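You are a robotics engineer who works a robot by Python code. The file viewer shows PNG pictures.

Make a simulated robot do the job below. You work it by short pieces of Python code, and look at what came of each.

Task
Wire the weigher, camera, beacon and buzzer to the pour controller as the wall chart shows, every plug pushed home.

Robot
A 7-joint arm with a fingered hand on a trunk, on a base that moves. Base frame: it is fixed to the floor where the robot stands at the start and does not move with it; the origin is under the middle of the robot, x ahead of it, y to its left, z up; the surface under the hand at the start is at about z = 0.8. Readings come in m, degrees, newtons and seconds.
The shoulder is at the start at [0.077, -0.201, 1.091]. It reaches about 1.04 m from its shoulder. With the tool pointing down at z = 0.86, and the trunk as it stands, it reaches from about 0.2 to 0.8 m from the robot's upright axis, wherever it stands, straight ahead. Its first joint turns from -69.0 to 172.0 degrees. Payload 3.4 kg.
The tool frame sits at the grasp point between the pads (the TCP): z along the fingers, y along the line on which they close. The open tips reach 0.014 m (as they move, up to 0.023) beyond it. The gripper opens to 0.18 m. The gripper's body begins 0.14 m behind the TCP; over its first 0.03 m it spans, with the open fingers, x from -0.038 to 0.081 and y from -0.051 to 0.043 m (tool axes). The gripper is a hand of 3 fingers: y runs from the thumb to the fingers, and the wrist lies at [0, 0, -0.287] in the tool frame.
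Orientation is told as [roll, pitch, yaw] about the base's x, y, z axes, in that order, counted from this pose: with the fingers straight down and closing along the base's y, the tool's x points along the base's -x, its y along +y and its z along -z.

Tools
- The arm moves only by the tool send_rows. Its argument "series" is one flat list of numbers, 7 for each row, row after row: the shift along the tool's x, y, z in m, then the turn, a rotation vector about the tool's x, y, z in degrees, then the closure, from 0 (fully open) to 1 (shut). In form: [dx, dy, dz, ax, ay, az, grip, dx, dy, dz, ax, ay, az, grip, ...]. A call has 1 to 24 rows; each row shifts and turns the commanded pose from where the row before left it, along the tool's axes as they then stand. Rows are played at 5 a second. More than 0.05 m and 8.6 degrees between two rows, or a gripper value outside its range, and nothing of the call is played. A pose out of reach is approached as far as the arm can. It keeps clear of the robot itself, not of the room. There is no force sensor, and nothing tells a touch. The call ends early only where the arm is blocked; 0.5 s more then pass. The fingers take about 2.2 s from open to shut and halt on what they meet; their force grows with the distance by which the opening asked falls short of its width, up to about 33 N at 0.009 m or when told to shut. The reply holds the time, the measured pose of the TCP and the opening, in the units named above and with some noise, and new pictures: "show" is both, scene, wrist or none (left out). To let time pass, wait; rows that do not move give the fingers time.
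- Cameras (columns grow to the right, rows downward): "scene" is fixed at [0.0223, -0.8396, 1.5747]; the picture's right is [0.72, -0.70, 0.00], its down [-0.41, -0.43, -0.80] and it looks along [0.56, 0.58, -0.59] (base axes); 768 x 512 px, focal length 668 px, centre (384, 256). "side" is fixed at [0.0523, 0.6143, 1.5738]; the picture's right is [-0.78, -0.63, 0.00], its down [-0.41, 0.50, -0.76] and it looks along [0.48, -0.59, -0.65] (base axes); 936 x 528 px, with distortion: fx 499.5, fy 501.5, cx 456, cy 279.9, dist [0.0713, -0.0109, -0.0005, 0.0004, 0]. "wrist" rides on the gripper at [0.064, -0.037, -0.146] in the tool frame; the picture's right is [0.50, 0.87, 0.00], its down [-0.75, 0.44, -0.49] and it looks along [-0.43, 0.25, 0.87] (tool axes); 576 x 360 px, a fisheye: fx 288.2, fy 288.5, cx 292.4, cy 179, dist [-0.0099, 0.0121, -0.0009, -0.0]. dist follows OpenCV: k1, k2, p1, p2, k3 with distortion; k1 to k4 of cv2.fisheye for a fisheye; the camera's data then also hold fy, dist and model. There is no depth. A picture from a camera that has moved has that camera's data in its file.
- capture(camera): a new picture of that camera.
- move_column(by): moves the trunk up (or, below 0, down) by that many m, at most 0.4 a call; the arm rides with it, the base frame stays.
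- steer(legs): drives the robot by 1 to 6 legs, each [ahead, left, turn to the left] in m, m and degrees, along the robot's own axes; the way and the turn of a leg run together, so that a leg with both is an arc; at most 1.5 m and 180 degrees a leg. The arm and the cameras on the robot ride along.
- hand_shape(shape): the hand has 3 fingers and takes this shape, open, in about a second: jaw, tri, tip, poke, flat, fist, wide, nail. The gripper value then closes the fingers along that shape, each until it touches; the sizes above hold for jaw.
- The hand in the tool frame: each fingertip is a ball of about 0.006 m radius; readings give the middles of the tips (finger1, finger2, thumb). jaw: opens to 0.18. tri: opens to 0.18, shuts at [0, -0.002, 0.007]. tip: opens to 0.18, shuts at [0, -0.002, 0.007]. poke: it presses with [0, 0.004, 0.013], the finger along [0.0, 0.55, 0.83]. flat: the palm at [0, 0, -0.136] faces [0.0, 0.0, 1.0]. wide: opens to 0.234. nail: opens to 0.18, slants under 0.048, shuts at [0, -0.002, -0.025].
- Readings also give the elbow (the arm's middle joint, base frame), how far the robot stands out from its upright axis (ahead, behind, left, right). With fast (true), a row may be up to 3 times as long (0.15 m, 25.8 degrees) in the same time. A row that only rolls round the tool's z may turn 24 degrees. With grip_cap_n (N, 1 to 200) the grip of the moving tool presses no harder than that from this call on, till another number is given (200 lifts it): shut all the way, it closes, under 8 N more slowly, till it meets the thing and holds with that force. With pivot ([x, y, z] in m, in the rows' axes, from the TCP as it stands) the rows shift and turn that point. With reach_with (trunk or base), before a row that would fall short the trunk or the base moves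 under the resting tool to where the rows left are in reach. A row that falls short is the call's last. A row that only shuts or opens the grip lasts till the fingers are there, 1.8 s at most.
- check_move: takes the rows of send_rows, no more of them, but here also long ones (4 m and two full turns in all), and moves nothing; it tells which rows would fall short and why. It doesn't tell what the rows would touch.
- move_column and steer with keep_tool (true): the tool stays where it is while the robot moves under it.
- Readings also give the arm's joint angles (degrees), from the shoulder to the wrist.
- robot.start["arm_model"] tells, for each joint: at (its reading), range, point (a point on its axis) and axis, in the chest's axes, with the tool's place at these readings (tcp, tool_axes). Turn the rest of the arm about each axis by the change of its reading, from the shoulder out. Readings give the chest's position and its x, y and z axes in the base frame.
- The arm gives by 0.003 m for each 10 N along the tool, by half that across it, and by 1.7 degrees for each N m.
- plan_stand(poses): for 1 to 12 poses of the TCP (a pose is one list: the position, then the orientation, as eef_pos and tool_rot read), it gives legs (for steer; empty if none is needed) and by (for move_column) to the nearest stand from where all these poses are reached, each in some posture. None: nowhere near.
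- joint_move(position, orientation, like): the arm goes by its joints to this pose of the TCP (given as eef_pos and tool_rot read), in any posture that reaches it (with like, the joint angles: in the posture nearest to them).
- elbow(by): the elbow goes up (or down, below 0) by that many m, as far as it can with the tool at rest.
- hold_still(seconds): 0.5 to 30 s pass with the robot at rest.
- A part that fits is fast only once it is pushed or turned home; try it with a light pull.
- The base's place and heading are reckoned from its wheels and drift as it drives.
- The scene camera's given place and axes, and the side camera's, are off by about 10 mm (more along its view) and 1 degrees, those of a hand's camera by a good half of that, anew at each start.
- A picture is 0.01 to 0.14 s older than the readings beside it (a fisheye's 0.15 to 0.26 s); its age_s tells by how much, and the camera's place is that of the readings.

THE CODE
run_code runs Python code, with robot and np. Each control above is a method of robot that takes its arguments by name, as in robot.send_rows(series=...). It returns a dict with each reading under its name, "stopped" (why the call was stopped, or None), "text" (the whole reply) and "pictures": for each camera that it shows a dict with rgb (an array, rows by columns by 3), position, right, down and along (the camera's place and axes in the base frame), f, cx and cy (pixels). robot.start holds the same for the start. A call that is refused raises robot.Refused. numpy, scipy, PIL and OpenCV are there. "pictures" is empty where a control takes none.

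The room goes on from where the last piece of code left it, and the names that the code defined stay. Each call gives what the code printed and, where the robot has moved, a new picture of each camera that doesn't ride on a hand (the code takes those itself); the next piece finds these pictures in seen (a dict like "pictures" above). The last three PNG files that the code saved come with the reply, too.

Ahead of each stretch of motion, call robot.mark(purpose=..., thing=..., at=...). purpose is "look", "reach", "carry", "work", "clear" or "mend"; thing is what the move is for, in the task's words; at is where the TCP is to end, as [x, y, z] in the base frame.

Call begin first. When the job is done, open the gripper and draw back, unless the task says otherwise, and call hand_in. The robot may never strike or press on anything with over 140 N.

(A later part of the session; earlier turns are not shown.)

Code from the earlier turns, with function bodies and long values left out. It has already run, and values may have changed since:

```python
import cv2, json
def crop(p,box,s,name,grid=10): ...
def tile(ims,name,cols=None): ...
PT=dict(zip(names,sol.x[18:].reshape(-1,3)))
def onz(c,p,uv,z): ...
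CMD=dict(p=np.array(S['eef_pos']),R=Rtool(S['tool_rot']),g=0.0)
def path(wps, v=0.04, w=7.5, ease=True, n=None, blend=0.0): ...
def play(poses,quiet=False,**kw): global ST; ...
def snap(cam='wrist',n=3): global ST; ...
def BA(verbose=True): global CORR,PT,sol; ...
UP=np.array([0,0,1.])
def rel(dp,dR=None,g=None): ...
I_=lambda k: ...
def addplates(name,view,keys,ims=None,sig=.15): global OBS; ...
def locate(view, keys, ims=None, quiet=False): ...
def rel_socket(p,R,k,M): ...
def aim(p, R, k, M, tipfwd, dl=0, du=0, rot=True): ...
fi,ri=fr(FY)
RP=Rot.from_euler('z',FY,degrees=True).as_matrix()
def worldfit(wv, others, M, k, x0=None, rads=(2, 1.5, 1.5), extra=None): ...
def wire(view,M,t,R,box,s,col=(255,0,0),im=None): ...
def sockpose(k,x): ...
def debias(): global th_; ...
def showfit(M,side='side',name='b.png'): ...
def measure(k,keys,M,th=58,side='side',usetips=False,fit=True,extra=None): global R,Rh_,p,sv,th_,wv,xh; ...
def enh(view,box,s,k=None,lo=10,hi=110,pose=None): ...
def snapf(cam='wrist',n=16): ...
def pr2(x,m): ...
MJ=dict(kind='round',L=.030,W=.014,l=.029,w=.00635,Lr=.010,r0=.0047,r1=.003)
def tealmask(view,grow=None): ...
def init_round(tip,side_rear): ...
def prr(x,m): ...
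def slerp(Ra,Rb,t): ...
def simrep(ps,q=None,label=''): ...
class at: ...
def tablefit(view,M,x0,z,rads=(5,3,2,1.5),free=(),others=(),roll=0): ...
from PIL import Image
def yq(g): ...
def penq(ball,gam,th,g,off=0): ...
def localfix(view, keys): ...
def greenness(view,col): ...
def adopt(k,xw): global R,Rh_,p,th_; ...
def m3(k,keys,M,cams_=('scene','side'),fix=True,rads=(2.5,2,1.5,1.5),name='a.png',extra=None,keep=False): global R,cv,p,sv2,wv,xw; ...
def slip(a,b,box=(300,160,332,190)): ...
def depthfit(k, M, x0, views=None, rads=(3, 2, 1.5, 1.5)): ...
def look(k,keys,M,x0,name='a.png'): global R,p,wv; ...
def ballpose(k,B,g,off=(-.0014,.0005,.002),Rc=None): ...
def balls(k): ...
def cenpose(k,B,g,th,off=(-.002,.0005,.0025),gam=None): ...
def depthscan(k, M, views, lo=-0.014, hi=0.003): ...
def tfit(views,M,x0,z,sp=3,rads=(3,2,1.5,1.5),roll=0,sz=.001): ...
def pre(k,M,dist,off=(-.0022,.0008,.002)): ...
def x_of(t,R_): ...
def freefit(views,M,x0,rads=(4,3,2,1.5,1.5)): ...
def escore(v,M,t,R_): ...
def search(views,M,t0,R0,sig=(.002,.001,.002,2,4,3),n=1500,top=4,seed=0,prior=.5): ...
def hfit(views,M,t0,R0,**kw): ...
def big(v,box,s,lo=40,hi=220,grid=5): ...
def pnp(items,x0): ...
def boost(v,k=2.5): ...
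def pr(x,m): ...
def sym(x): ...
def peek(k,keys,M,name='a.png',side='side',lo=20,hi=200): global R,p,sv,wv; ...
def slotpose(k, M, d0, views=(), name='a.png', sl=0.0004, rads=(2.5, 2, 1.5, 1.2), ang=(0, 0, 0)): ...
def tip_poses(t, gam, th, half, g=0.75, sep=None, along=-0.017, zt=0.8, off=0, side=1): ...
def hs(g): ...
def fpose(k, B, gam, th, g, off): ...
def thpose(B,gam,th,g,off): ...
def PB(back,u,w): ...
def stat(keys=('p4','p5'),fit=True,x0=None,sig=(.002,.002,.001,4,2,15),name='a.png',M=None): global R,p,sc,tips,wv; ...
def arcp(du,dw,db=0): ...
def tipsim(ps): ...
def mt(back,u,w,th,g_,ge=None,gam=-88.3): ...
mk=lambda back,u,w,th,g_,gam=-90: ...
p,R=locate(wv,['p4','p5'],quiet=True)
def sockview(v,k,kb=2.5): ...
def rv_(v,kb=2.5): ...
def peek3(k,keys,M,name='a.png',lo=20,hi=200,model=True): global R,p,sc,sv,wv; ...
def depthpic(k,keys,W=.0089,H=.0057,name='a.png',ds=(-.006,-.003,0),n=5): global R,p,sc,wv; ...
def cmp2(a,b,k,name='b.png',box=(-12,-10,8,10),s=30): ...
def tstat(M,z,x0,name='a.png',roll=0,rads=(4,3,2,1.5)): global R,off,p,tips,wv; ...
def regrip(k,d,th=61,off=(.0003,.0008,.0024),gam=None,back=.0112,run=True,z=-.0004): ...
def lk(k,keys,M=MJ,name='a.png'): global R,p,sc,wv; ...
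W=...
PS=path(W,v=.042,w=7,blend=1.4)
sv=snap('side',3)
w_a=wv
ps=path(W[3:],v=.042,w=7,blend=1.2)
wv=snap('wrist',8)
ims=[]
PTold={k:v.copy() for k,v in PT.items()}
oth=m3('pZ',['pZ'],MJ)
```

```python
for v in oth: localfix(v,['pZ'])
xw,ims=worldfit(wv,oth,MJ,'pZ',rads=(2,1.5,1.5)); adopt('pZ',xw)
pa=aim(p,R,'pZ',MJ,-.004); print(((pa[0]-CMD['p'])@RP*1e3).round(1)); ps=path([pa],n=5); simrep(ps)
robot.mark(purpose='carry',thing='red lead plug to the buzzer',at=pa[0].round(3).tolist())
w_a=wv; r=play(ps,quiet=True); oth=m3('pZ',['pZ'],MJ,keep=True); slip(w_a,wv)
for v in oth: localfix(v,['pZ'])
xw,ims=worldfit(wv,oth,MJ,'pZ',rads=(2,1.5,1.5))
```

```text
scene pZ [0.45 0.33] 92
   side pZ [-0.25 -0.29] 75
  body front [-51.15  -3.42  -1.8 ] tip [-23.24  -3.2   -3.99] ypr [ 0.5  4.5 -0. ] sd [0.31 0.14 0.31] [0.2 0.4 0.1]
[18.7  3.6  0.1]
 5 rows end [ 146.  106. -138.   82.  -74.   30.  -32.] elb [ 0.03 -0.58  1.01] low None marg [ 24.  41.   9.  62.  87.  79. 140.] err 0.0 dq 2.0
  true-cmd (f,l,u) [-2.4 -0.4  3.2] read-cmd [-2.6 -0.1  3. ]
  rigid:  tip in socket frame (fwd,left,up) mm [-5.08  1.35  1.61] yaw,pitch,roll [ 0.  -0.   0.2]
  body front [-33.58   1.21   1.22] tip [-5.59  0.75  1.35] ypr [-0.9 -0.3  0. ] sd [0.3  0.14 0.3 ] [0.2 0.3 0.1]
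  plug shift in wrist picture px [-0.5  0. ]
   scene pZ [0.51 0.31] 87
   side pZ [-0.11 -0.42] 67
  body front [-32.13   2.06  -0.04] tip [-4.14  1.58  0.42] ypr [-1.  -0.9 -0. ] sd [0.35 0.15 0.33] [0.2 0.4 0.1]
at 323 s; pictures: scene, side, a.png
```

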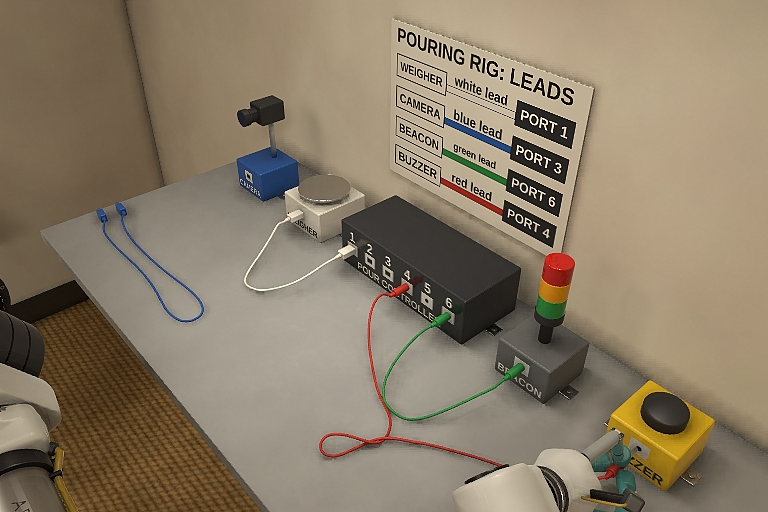

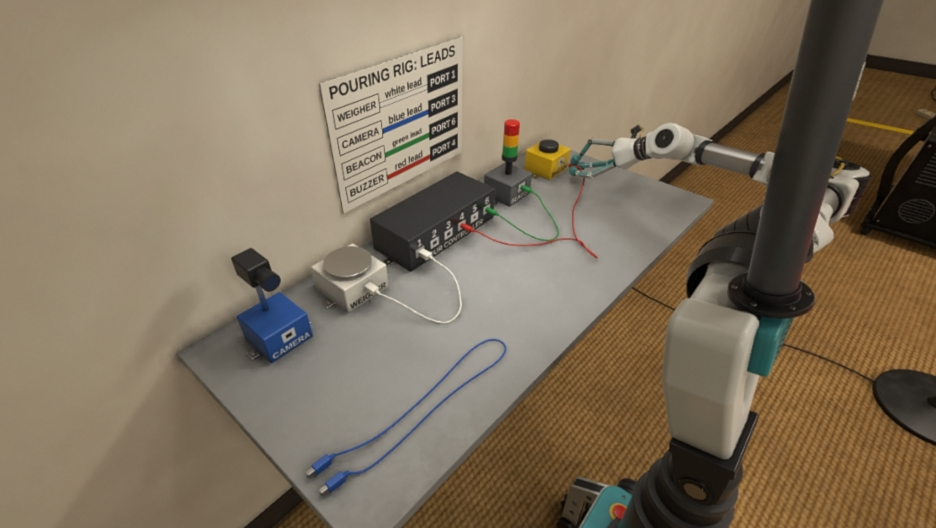

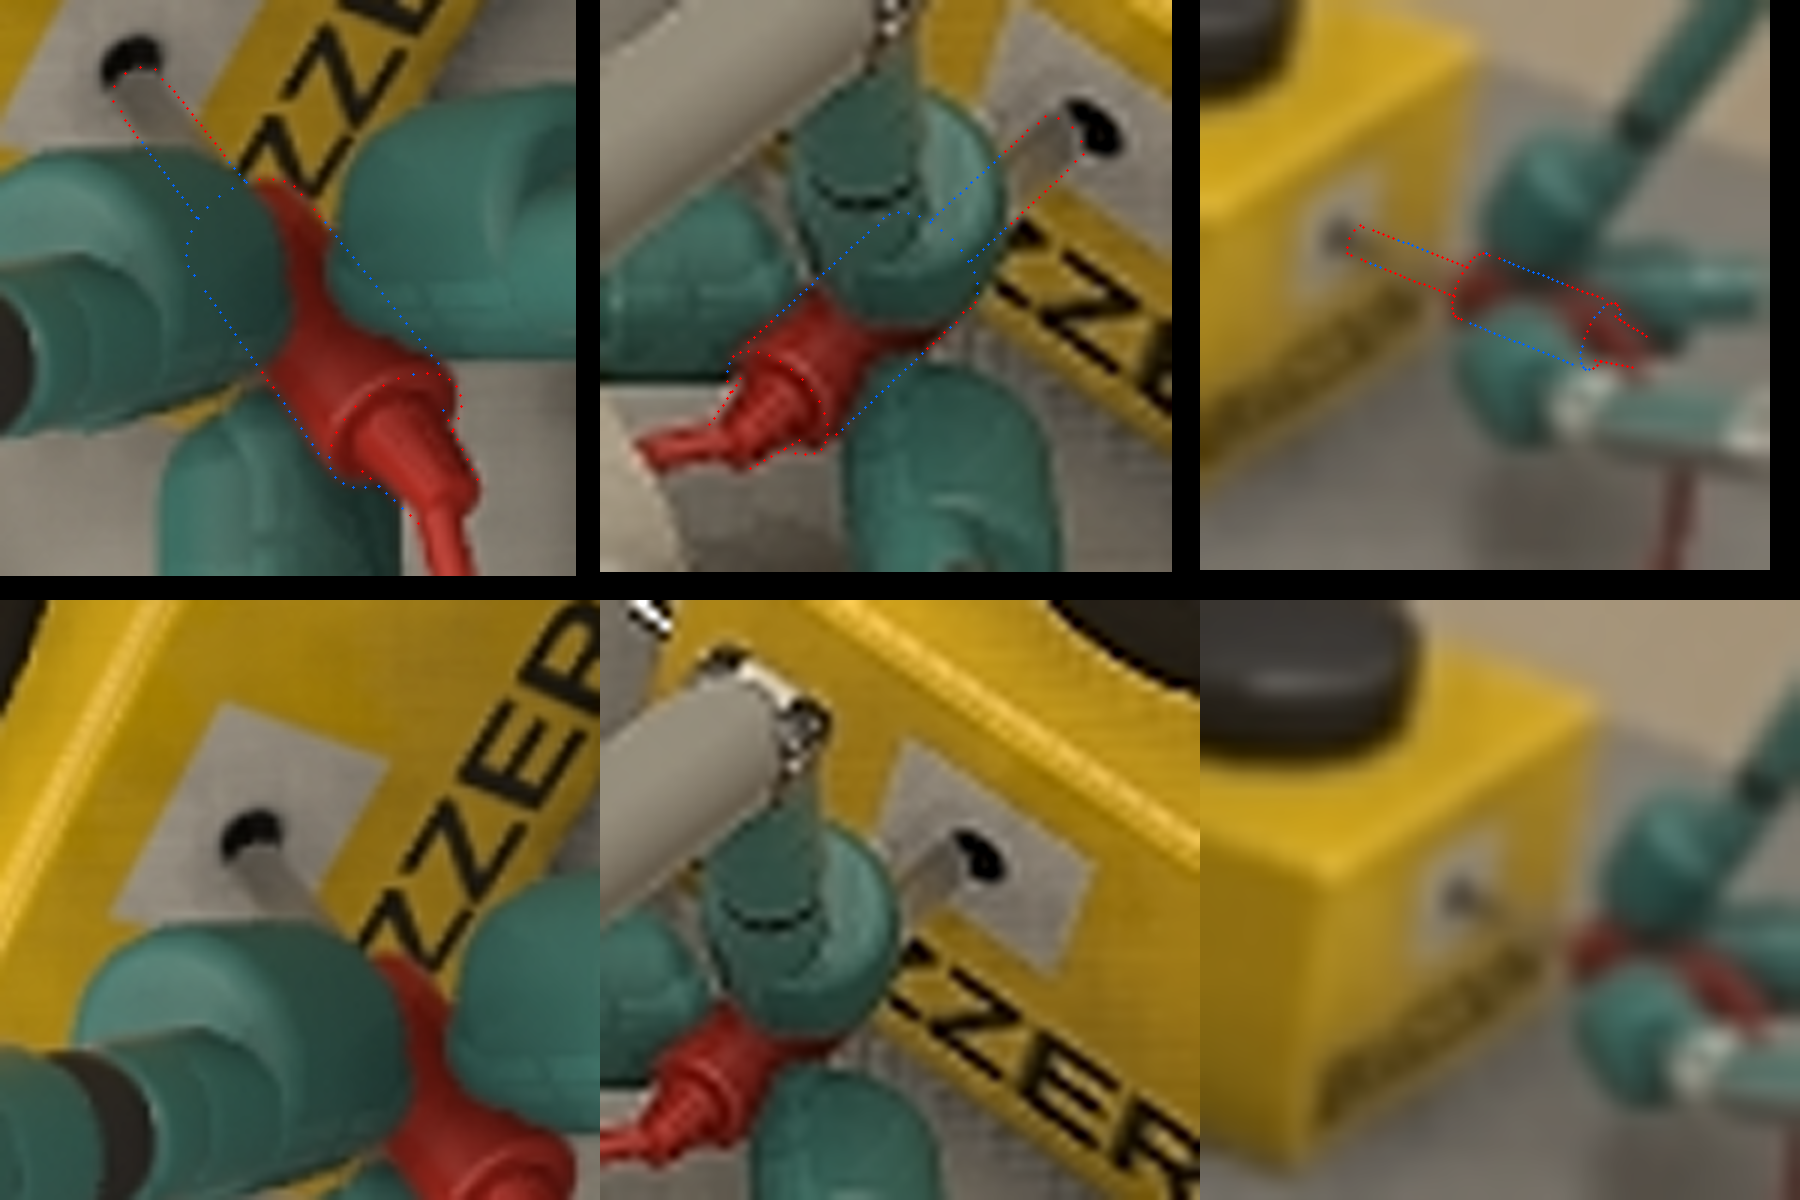

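```python
def m3f(k,keys,M,**kw):
    oth=m3(k,keys,M,keep=True)
    for v in oth: localfix(v,[k])
    return worldfit(wv,oth,M,k,rads=(2,1.5,1.5))[0]
r=play([rel(ri*.0012+fi*.001-UP*.0005),rel(ri*.0019+fi*.0025-UP*.0008)],quiet=True); xw=m3f('pZ',['pZ'],MJ)
```

```text
true-cmd (f,l,u) [-1.3  0.6  3.2] read-cmd [-1.5 -0.9  2. ]
  rigid:  tip in socket frame (fwd,left,up) mm [-1.48  0.61  0.76] yaw,pitch,roll [ 0.2 -0.1  0.5]
  body front [-30.04  -0.81   1.34] tip [-2.04 -1.41  1.26] ypr [-1.2  0.2 -0. ] sd [0.3  0.15 0.3 ] [0.2 0.4 0.1]
   scene pZ [0.54 0.37] 76
   side pZ [-0.1  -0.46] 65
  body front [-29.79  -0.03   0.42] tip [-1.8  -0.17 -0.15] ypr [-0.3  1.2  0. ] sd [0.31 0.14 0.29] [0.2 0.4 0.1]
at 324 s; pictures: scene, side, a.png
```

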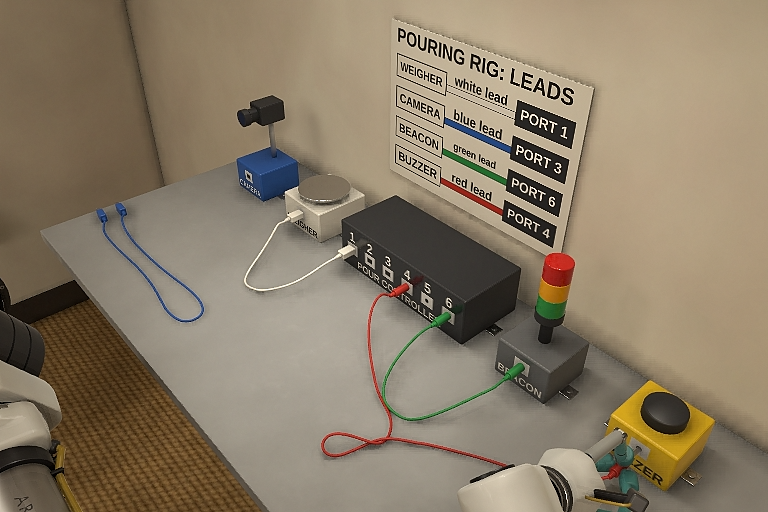

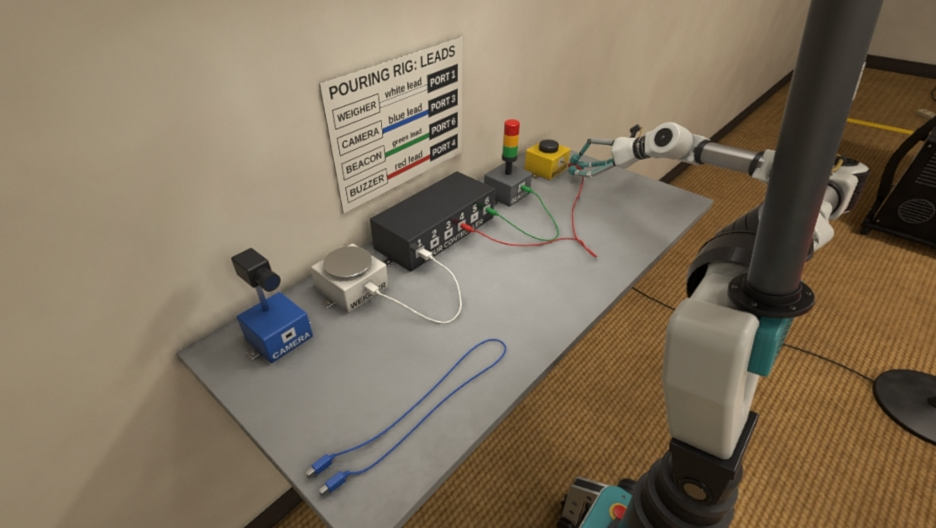

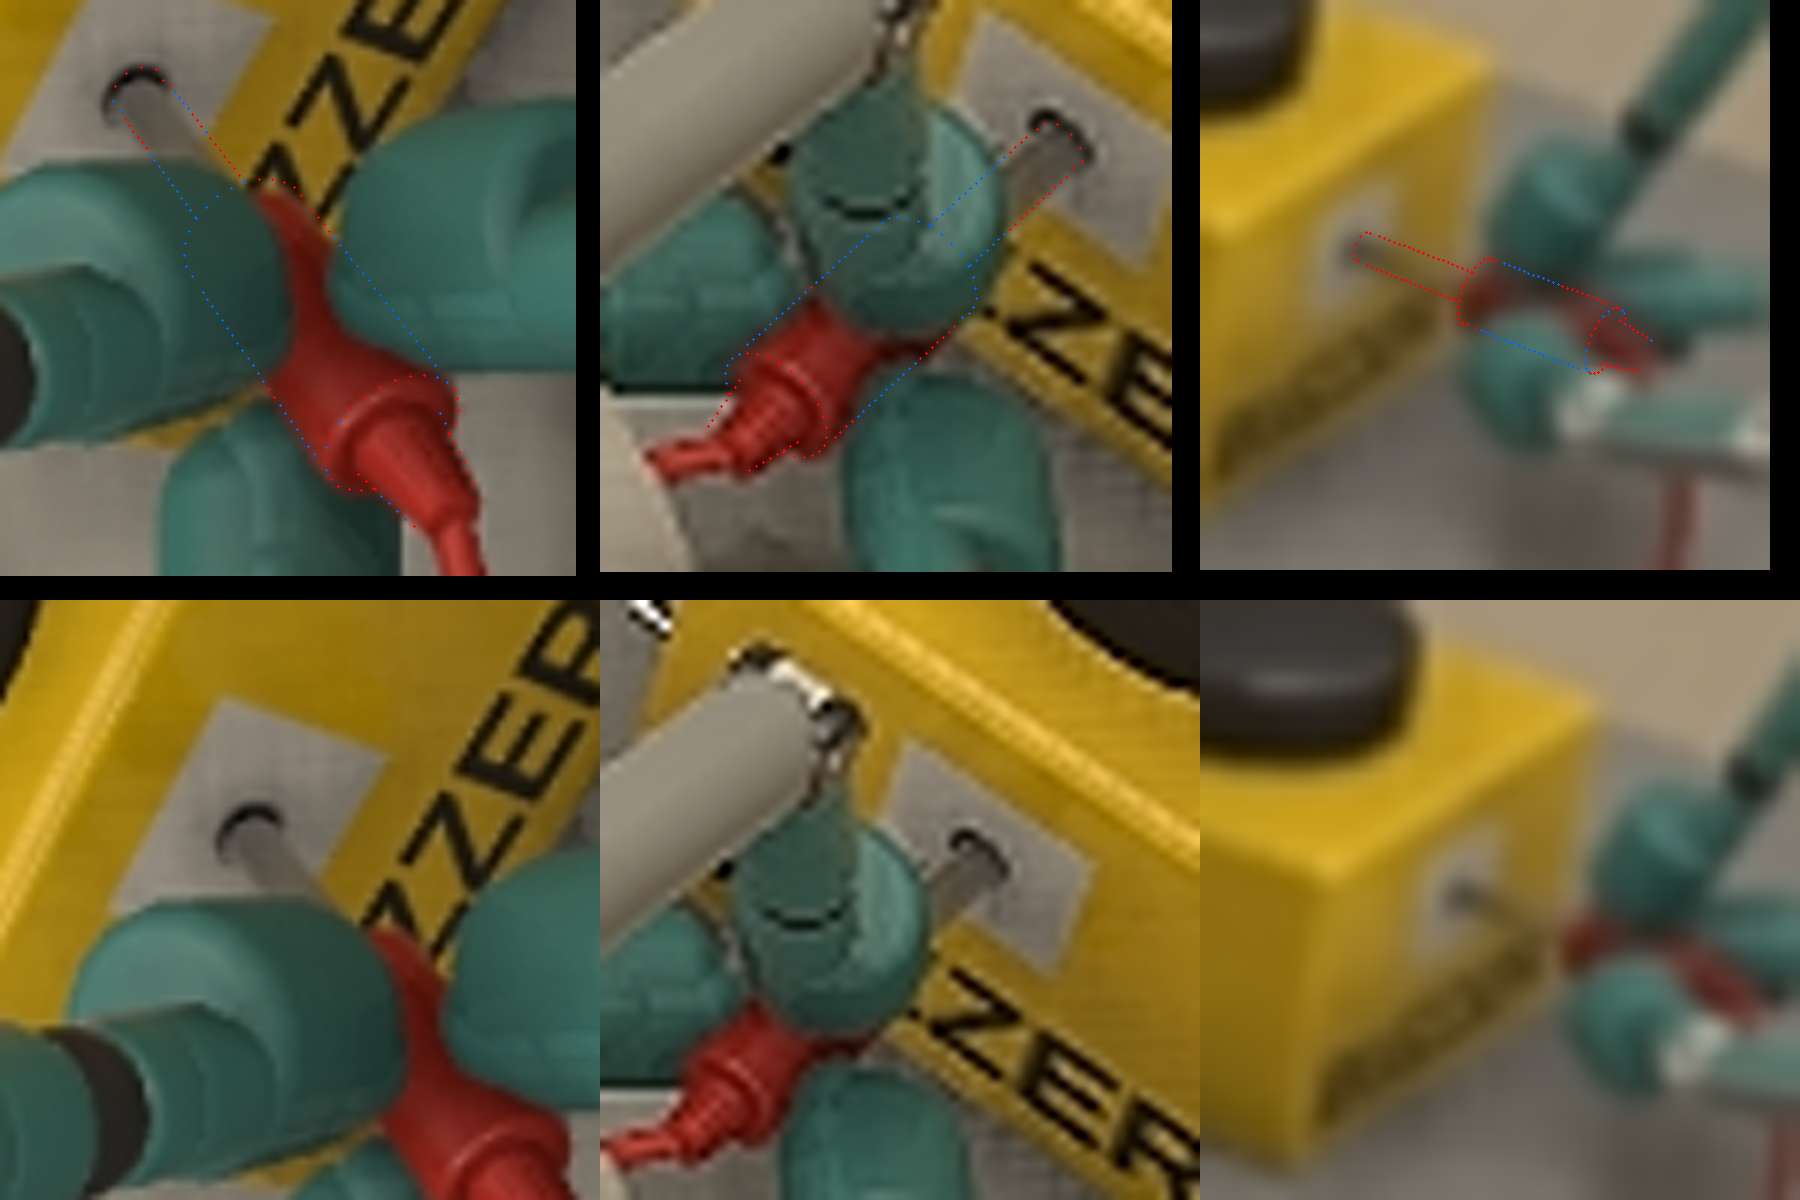

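```python
print(RP.T@(CMD['p']-PT['pZ'])*1e3)
ps=path([rel(fi*.0065)],n=3); simrep(ps)
robot.mark(purpose='work',thing='red plug into the buzzer',at=[float(x) for x in CMD['p']+fi*.017])
play(ps)
oth=m3('pZ',['pZ'],MJ,cams_=('scene',),keep=True)
```

```text
[-50.0615   1.1835   2.8749]
 3 rows end [ 133.  102. -132.   81.  -63.   24.  -37.] elb [ 0.04 -0.59  1.04] low None marg [ 37.  45.  15.  62. 100.  91. 135.] err 0.0 dq 0.0
t 325.0 pos [0.6279, -0.6842, 0.8541] rot [-58.5, -0.1, 86.6] w 0.0131 stop None
  tips [[0.0098, 0.004, 0.0059], [-0.0104, 0.0037, 0.0056], [-0.0003, -0.0068, 0.0051]] q [129.4, 102.2, -128.3, 82.6, -65.2, 24.0, -34.8]
  err mm [-2.95    0.4592  3.8313] deg [ 0.15 -0.05 -0.06]
  true-cmd (f,l,u) [-2.9 -0.2  4.4] read-cmd [-3.1 -0.2  4.2]
  rigid:  tip in socket frame (fwd,left,up) mm [ 3.37 -0.17  1.95] yaw,pitch,roll [0.2 0.  0.3]
  body front [-25.73  -0.52   0.71] tip [ 2.18 -0.11 -1.44] ypr [0.9 4.4 0. ] sd [0.68 0.28 0.67] [0.2 0.4 0.1]
at 325 s; pictures: scene, side, a.png
```

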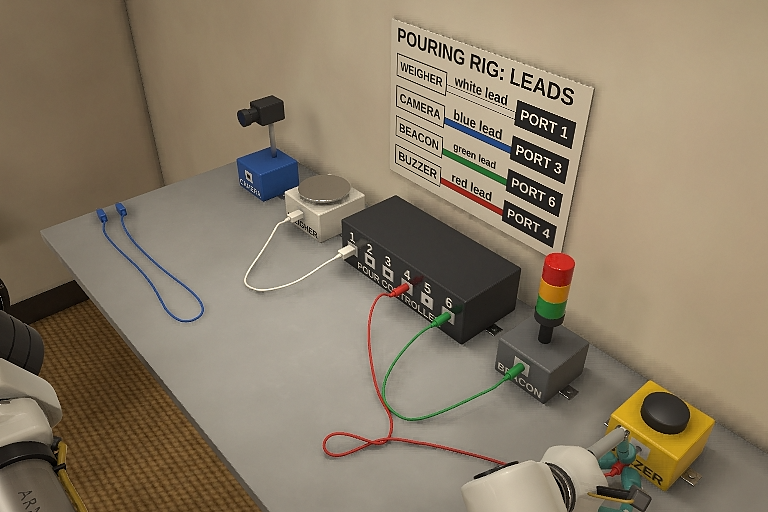

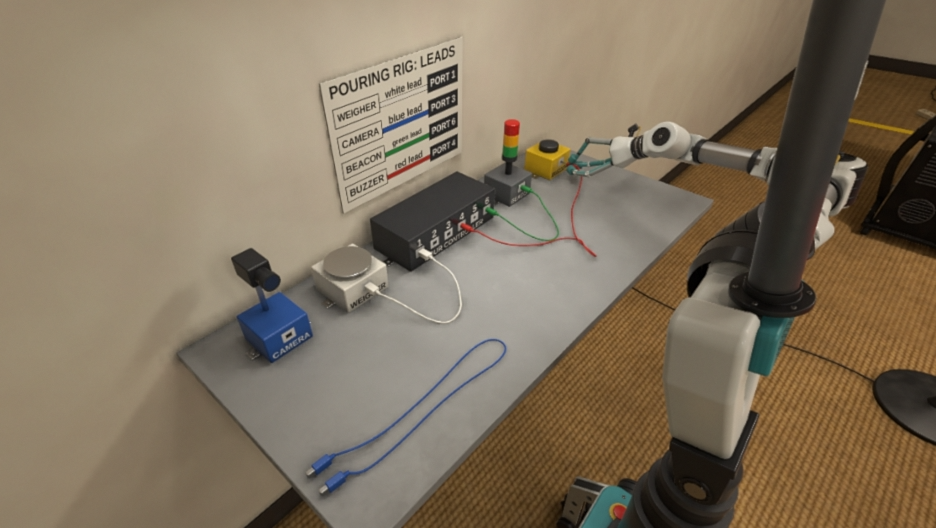

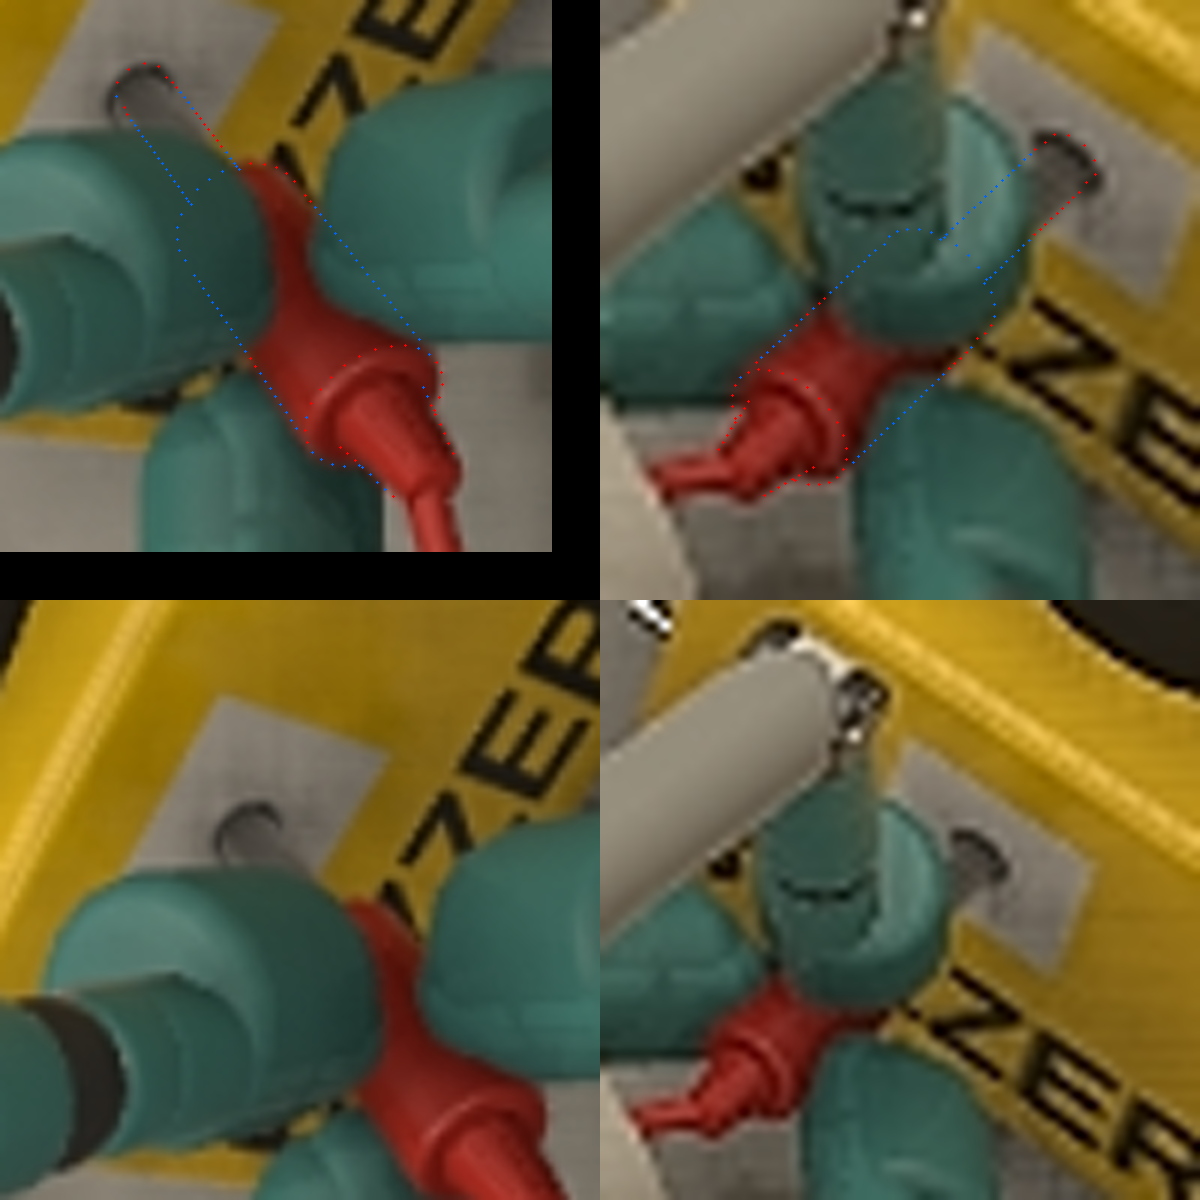

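```python
ps=[rel(fi*.001-UP*.001),rel(fi*.0035-UP*.0015),rel(fi*.006-UP*.0015)]; simrep(ps)
play(ps)
oth=m3('pZ',['pZ'],MJ,cams_=('scene',),keep=True,name='b.png')
d=lk('pZ',['pZ'])
```

```text
3 rows end [ 131.  100. -133.   80.  -60.   22.  -39.] elb [ 0.05 -0.59  1.05] low None marg [ 39.  46.  14.  63. 103.  92. 133.] err 0.0 dq 1.0
t 326.0 pos [0.6326, -0.6862, 0.8536] rot [-58.3, 0.0, 86.6] w 0.0134 stop None
  tips [[0.01, 0.0054, 0.0057], [-0.0108, 0.0045, 0.0055], [-0.0003, -0.0068, 0.0051]] q [123.2, 100.8, -124.0, 82.3, -61.4, 22.5, -36.6]
  err mm [-4.2369 -1.1442  4.8313] deg [ 0.06  0.16 -0.06]
  true-cmd (f,l,u) [-4.6 -0.7  4.3] read-cmd [-4.6 -1.2  4.1]
  rigid:  tip in socket frame (fwd,left,up) mm [ 7.7  -0.75  0.42] yaw,pitch,roll [ 0.2 -0.1  0.3]
  body front [-21.5   -1.76   1.67] tip [ 6.5  -1.92  2.19] ypr [-0.3 -1.1  0. ] sd [0.62 0.33 0.72] [0.4 0.7 0.1]
  true-cmd [-4.6 -0.7  4.3] read-cmd [-4.6 -1.2  4.1]
  balls in socket frame [[-40.1, -9.5, -1.9], [-39.9, 11.3, -1.1], [-34.3, 0.8, 8.8]]
  body front [-14.6   -0.21  -0.1 ] tip [ 0.9  -0.2  -0.11] ypr [0. 0. 0.] sd [0.54 0.21 0.27] [0.4 0.6 0.1]
  scan -0.0155 scene 0.0028
at 326 s; pictures: scene, side, b.png, a.png
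```

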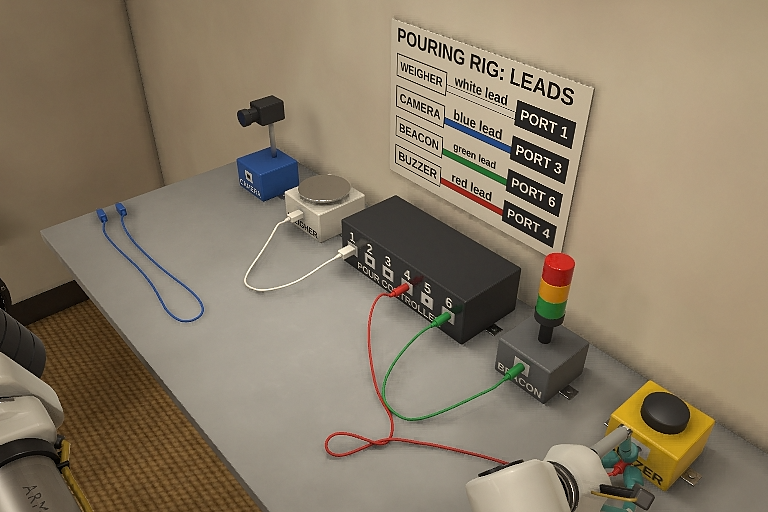

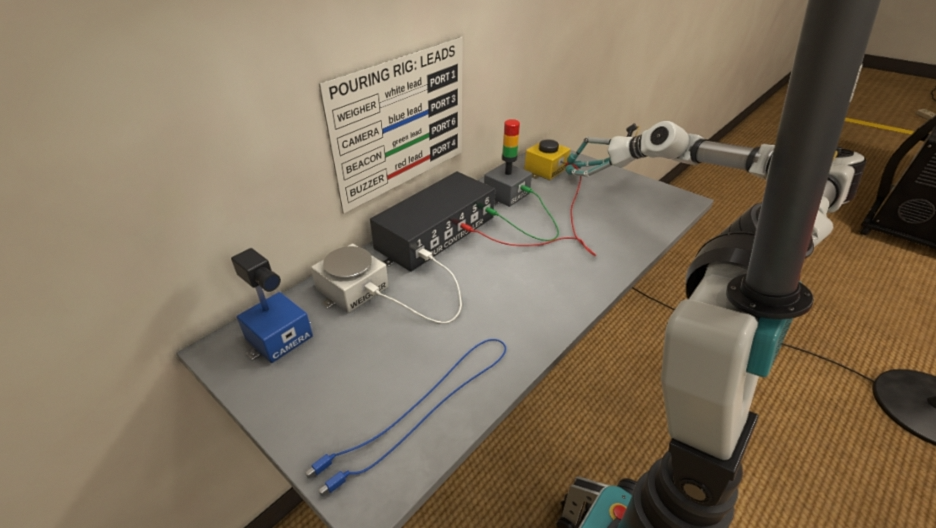

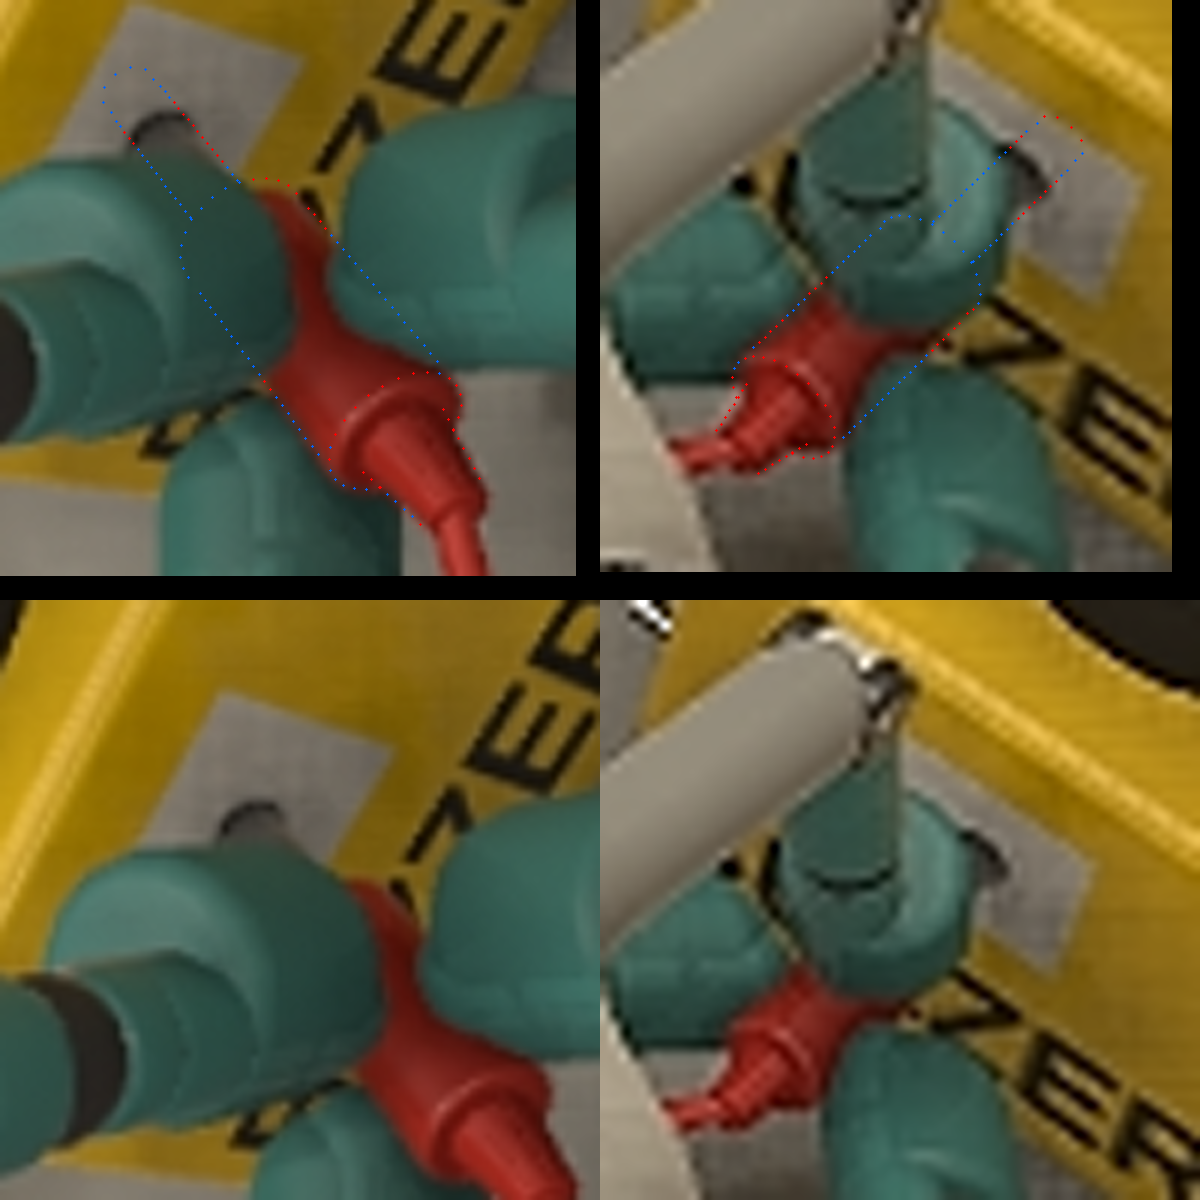

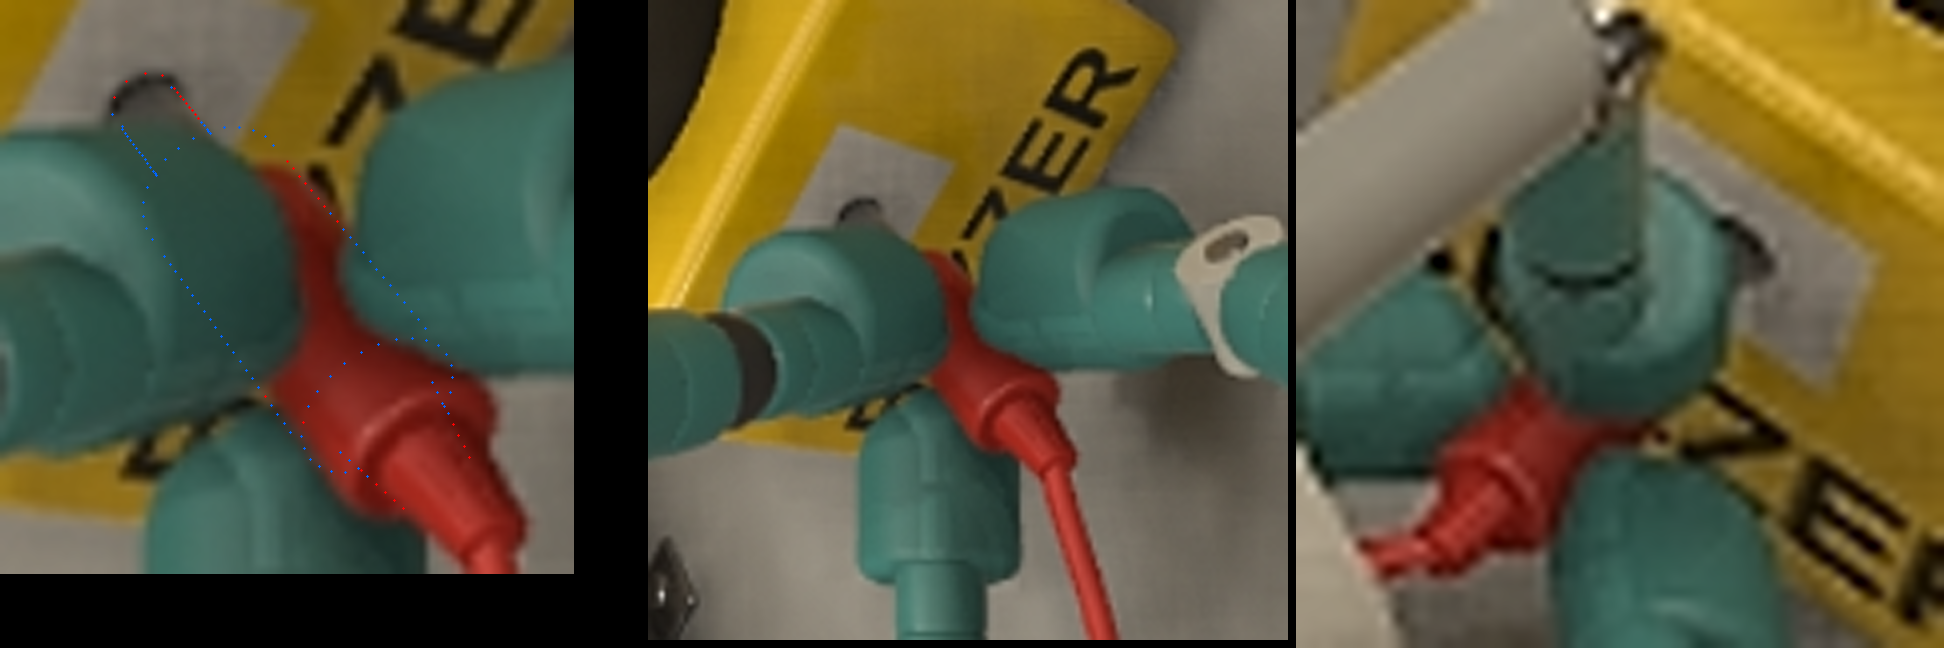

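```python
wa=wv
ps=path([rel(fi*.0075+ri*-.0004)],n=4); simrep(ps)
play(ps)
wv=snap(n=6); p,R=locate(wv,['pZ'],quiet=True); print('true-cmd',(RP.T@(p-CMD['p'])*1e3).round(1)); rel_socket(p,R,'pZ',MJ); slip(wa,wv)
x,ims=depthfit('pZ',MJ,-.0145,rads=(3,2,1.5)); balls('pZ'); tile(ims+[crop(wv,(220,70,380,230),4,None,0)],'a.png')
```

```text
4 rows end [ 125.   98. -129.   80.  -56.   20.  -41.] elb [ 0.06 -0.59  1.06] low None marg [ 45.  48.  18.  63. 107.  94. 131.] err 0.0 dq 0.0
t 327.1 pos [0.6402, -0.6849, 0.8535] rot [-58.3, 0.0, 86.6] w 0.0134 stop None
  tips [[0.01, 0.0054, 0.0057], [-0.0108, 0.0045, 0.0055], [-0.0003, -0.0068, 0.0051]] q [123.1, 99.7, -124.4, 81.5, -60.6, 22.1, -36.7]
  err mm [-4.1469  0.2525  4.7313] deg [ 0.06  0.16 -0.06]
true-cmd [-4.  -0.4  3.7]
  tip in socket frame (fwd,left,up) mm [15.75  0.03 -0.29] yaw,pitch,roll [0.3 0.  0.4]
  plug shift in wrist picture px [0.5 0.5]
  body front [-14.63  -0.09  -0.04] tip [-0.13 -0.02  0.04] ypr [ 0.3 -0.3  0. ] sd [0.39 0.19 0.28] [0.4 0.6 0.1]
  balls in socket frame [[-32.0, -8.8, -2.5], [-31.9, 12.0, -1.6], [-26.2, 1.5, 8.2]]
at 327 s; pictures: scene, side, a.png
```

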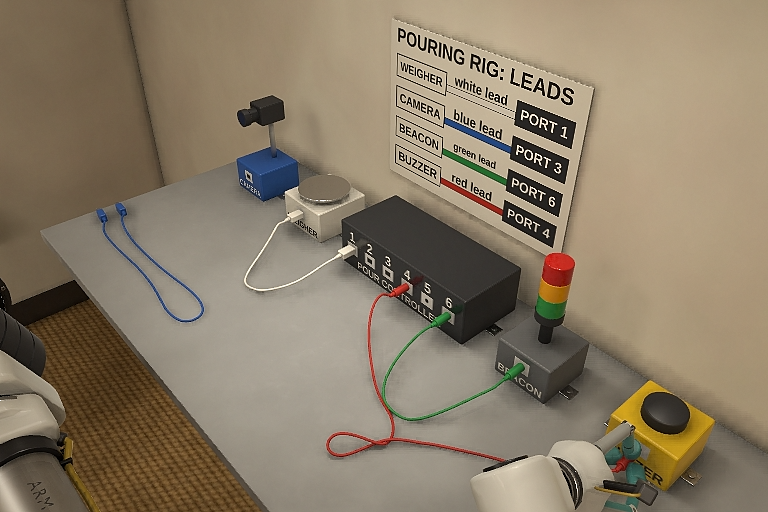

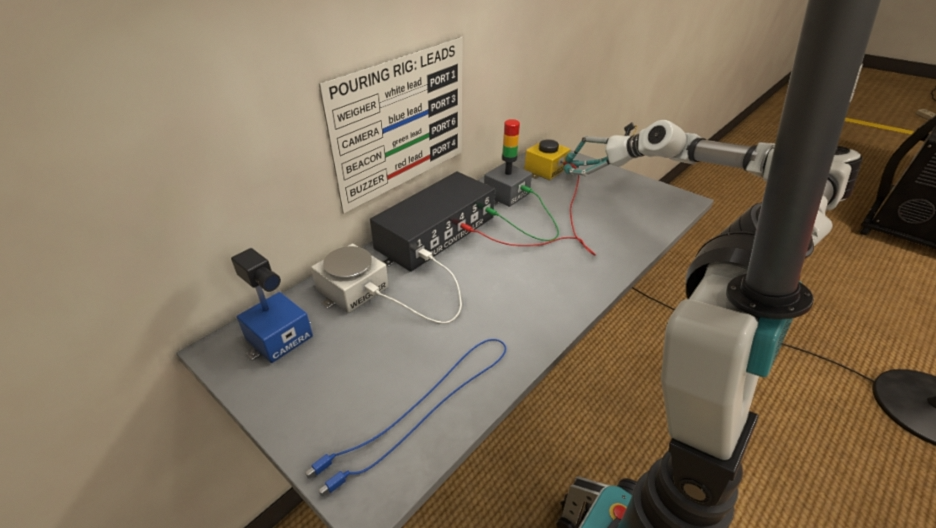

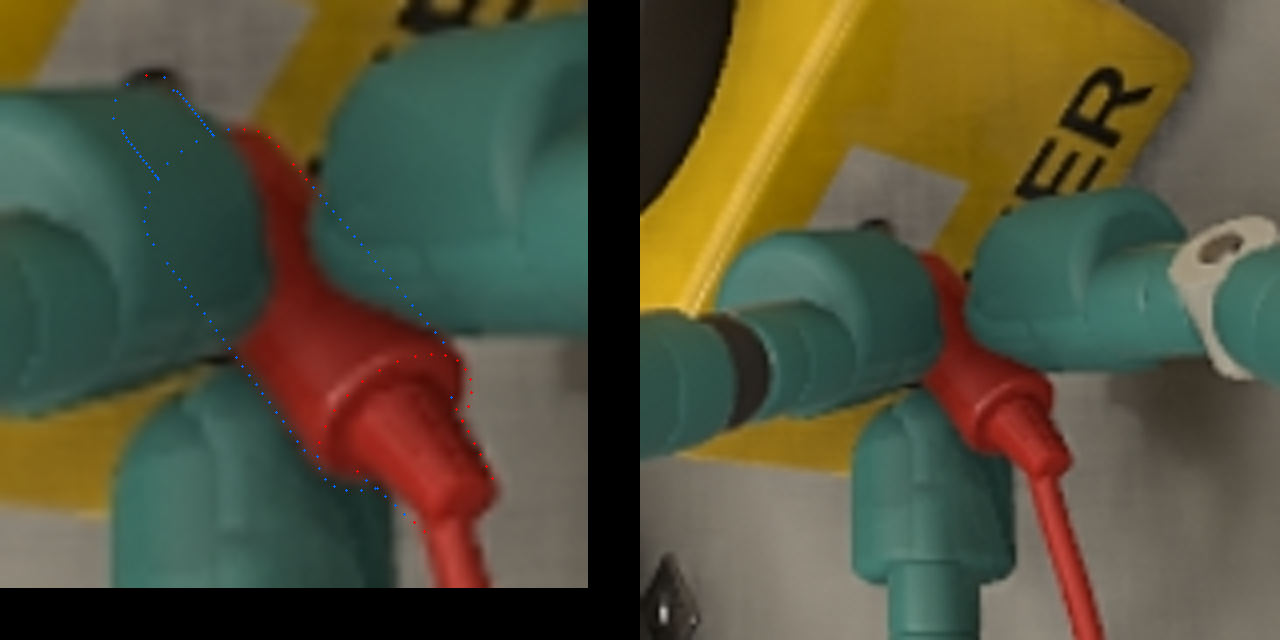

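```python
regrip('pZ',-.0133,th=60,off=(-.003,.0001,.0035),back=.0098,run=False)
```

```text
10 rows end [ 125.  103. -128.   83.  -56.   20.  -43.] elb [ 0.03 -0.58  1.04] low None marg [ 45.  44.  19.  60. 107.  94. 129.] err 0.0 dq 1.0
at 327 s; pictures: none, as the robot has not moved
```

```python
regrip('pZ',-.0133,th=60,off=(-.003,.0001,.0035),back=.0098,run=True)
d=lk('pZ',['pZ'])
```

```text
10 rows end [ 125.  103. -128.   83.  -56.   20.  -43.] elb [ 0.03 -0.58  1.04] low None marg [ 45.  44.  19.  60. 107.  94. 129.] err 0.0 dq 1.0
t 330.1 pos [0.6147, -0.6845, 0.8493] rot [-59.6, 0.0, 86.6] w 0.008 stop None
  tips [[0.0049, 0.0028, 0.0053], [-0.0076, 0.0043, 0.0071], [0.0008, -0.0058, 0.0051]] q [122.4, 104.3, -123.4, 85.2, -60.4, 21.2, -39.2]
  err mm [-3.3763  0.6411  2.3561] deg [ 0.02  0.4  -0.01]
  true-cmd [-3.7  1.   4. ] read-cmd [-4.4  1.2  3. ]
  balls in socket frame [[-56.8, -4.0, -1.5], [-56.0, 8.5, -3.7], [-52.6, 0.1, 6.0]]
  body front [-12.2   -0.35  -0.13] tip [ 0.05 -0.17  0.02] ypr [ 0.8 -0.7 -0. ] sd [0.48 0.16 0.26] [0.4 0.6 0.1]
  scan -0.0122 scene -0.012
at 330 s; pictures: scene, side, a.png
```

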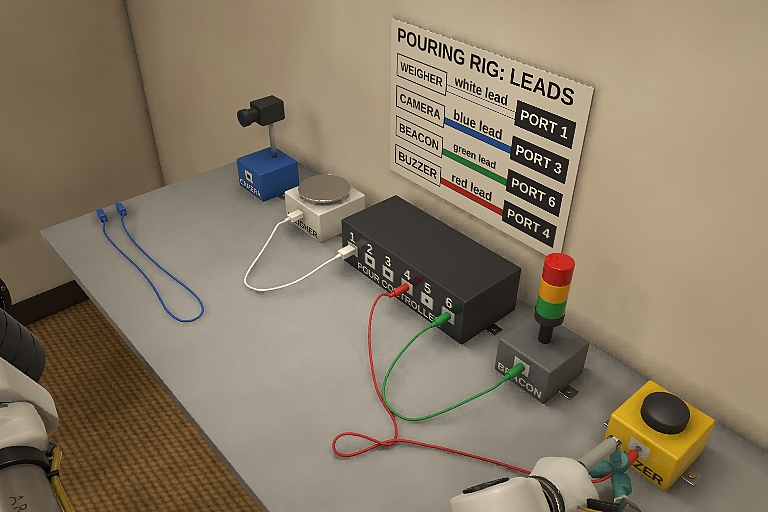

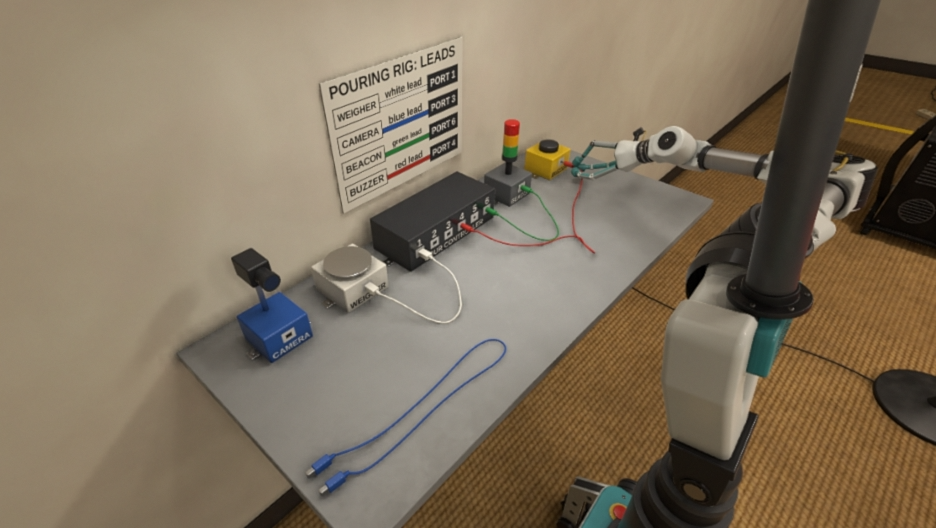

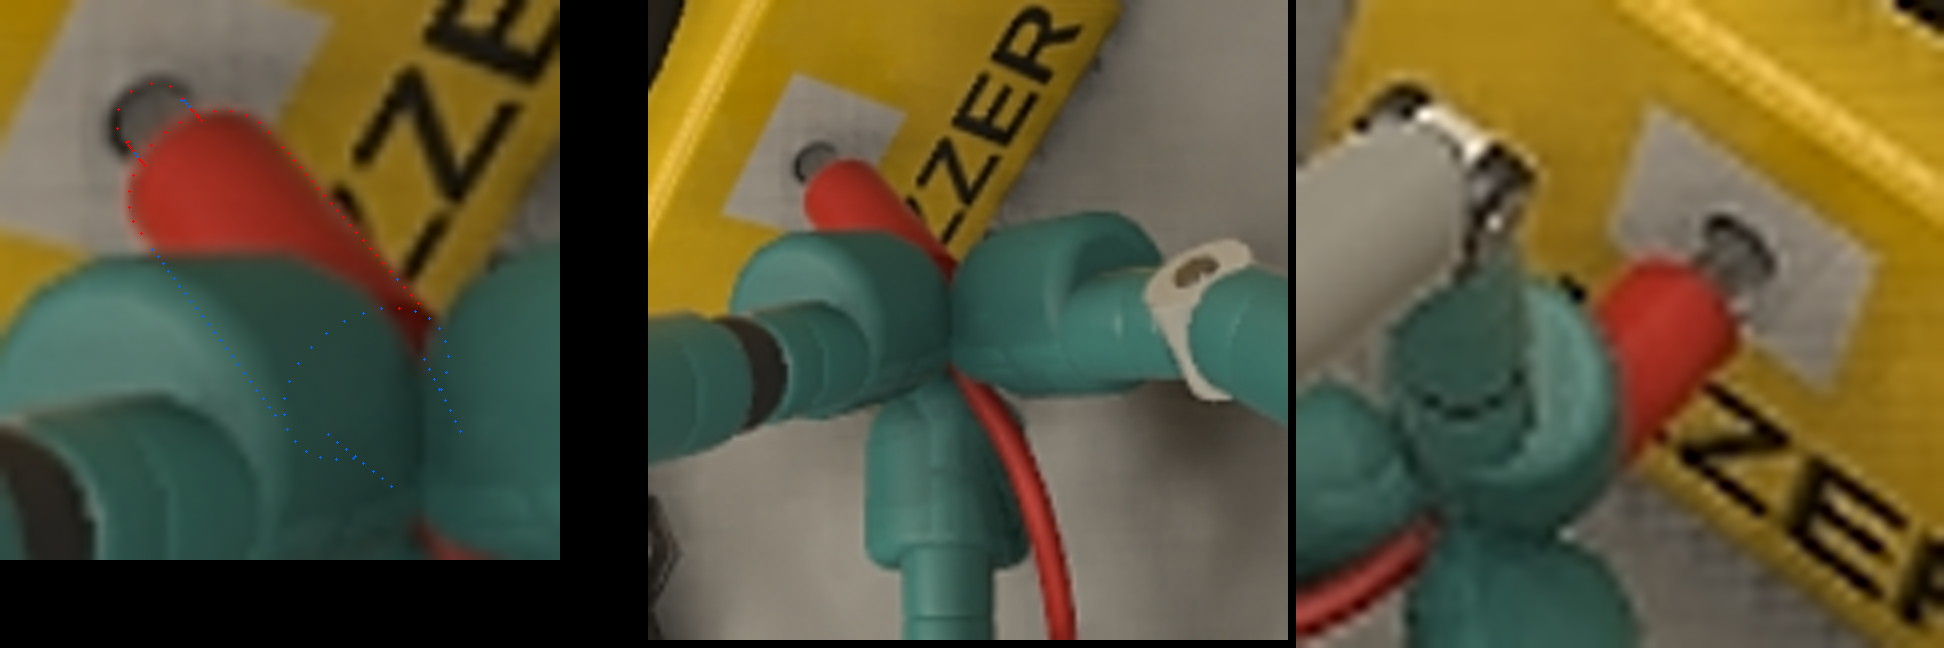

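```python
ps=path([rel(fi*.009+ri*.0003)],n=4); simrep(ps)
play(ps)
d=lk('pZ',['pZ'])
```

```text
4 rows end [ 126.  102. -129.   82.  -54.   19.  -44.] elb [ 0.04 -0.59  1.05] low None marg [ 44.  44.  18.  61. 108.  95. 128.] err 0.0 dq 1.0
t 331.2 pos [0.617, -0.6848, 0.8497] rot [-59.5, 0.1, 86.5] w 0.0089 stop None
  tips [[0.0054, 0.0049, 0.0054], [-0.0081, 0.0064, 0.0058], [0.0002, -0.0051, 0.0051]] q [122.4, 103.4, -124.0, 84.5, -59.7, 20.7, -39.6]
  err mm [-10.0368   1.2354   2.7561] deg [-0.07  0.51 -0.11]
  true-cmd [-9.9  0.9  3.5] read-cmd [-9.5 -0.1  3.5]
  balls in socket frame [[-55.0, -4.9, -3.9], [-55.4, 8.6, -5.4], [-50.2, 0.4, 4.9]]
  body front [-12.34  -0.61  -0.3 ] tip [-0.09 -0.43 -0.17] ypr [ 0.8 -0.6 -0. ] sd [0.47 0.16 0.27] [0.4 0.6 0.1]
  scan -0.0122 scene -0.012
at 331 s; pictures: scene, side, a.png
```

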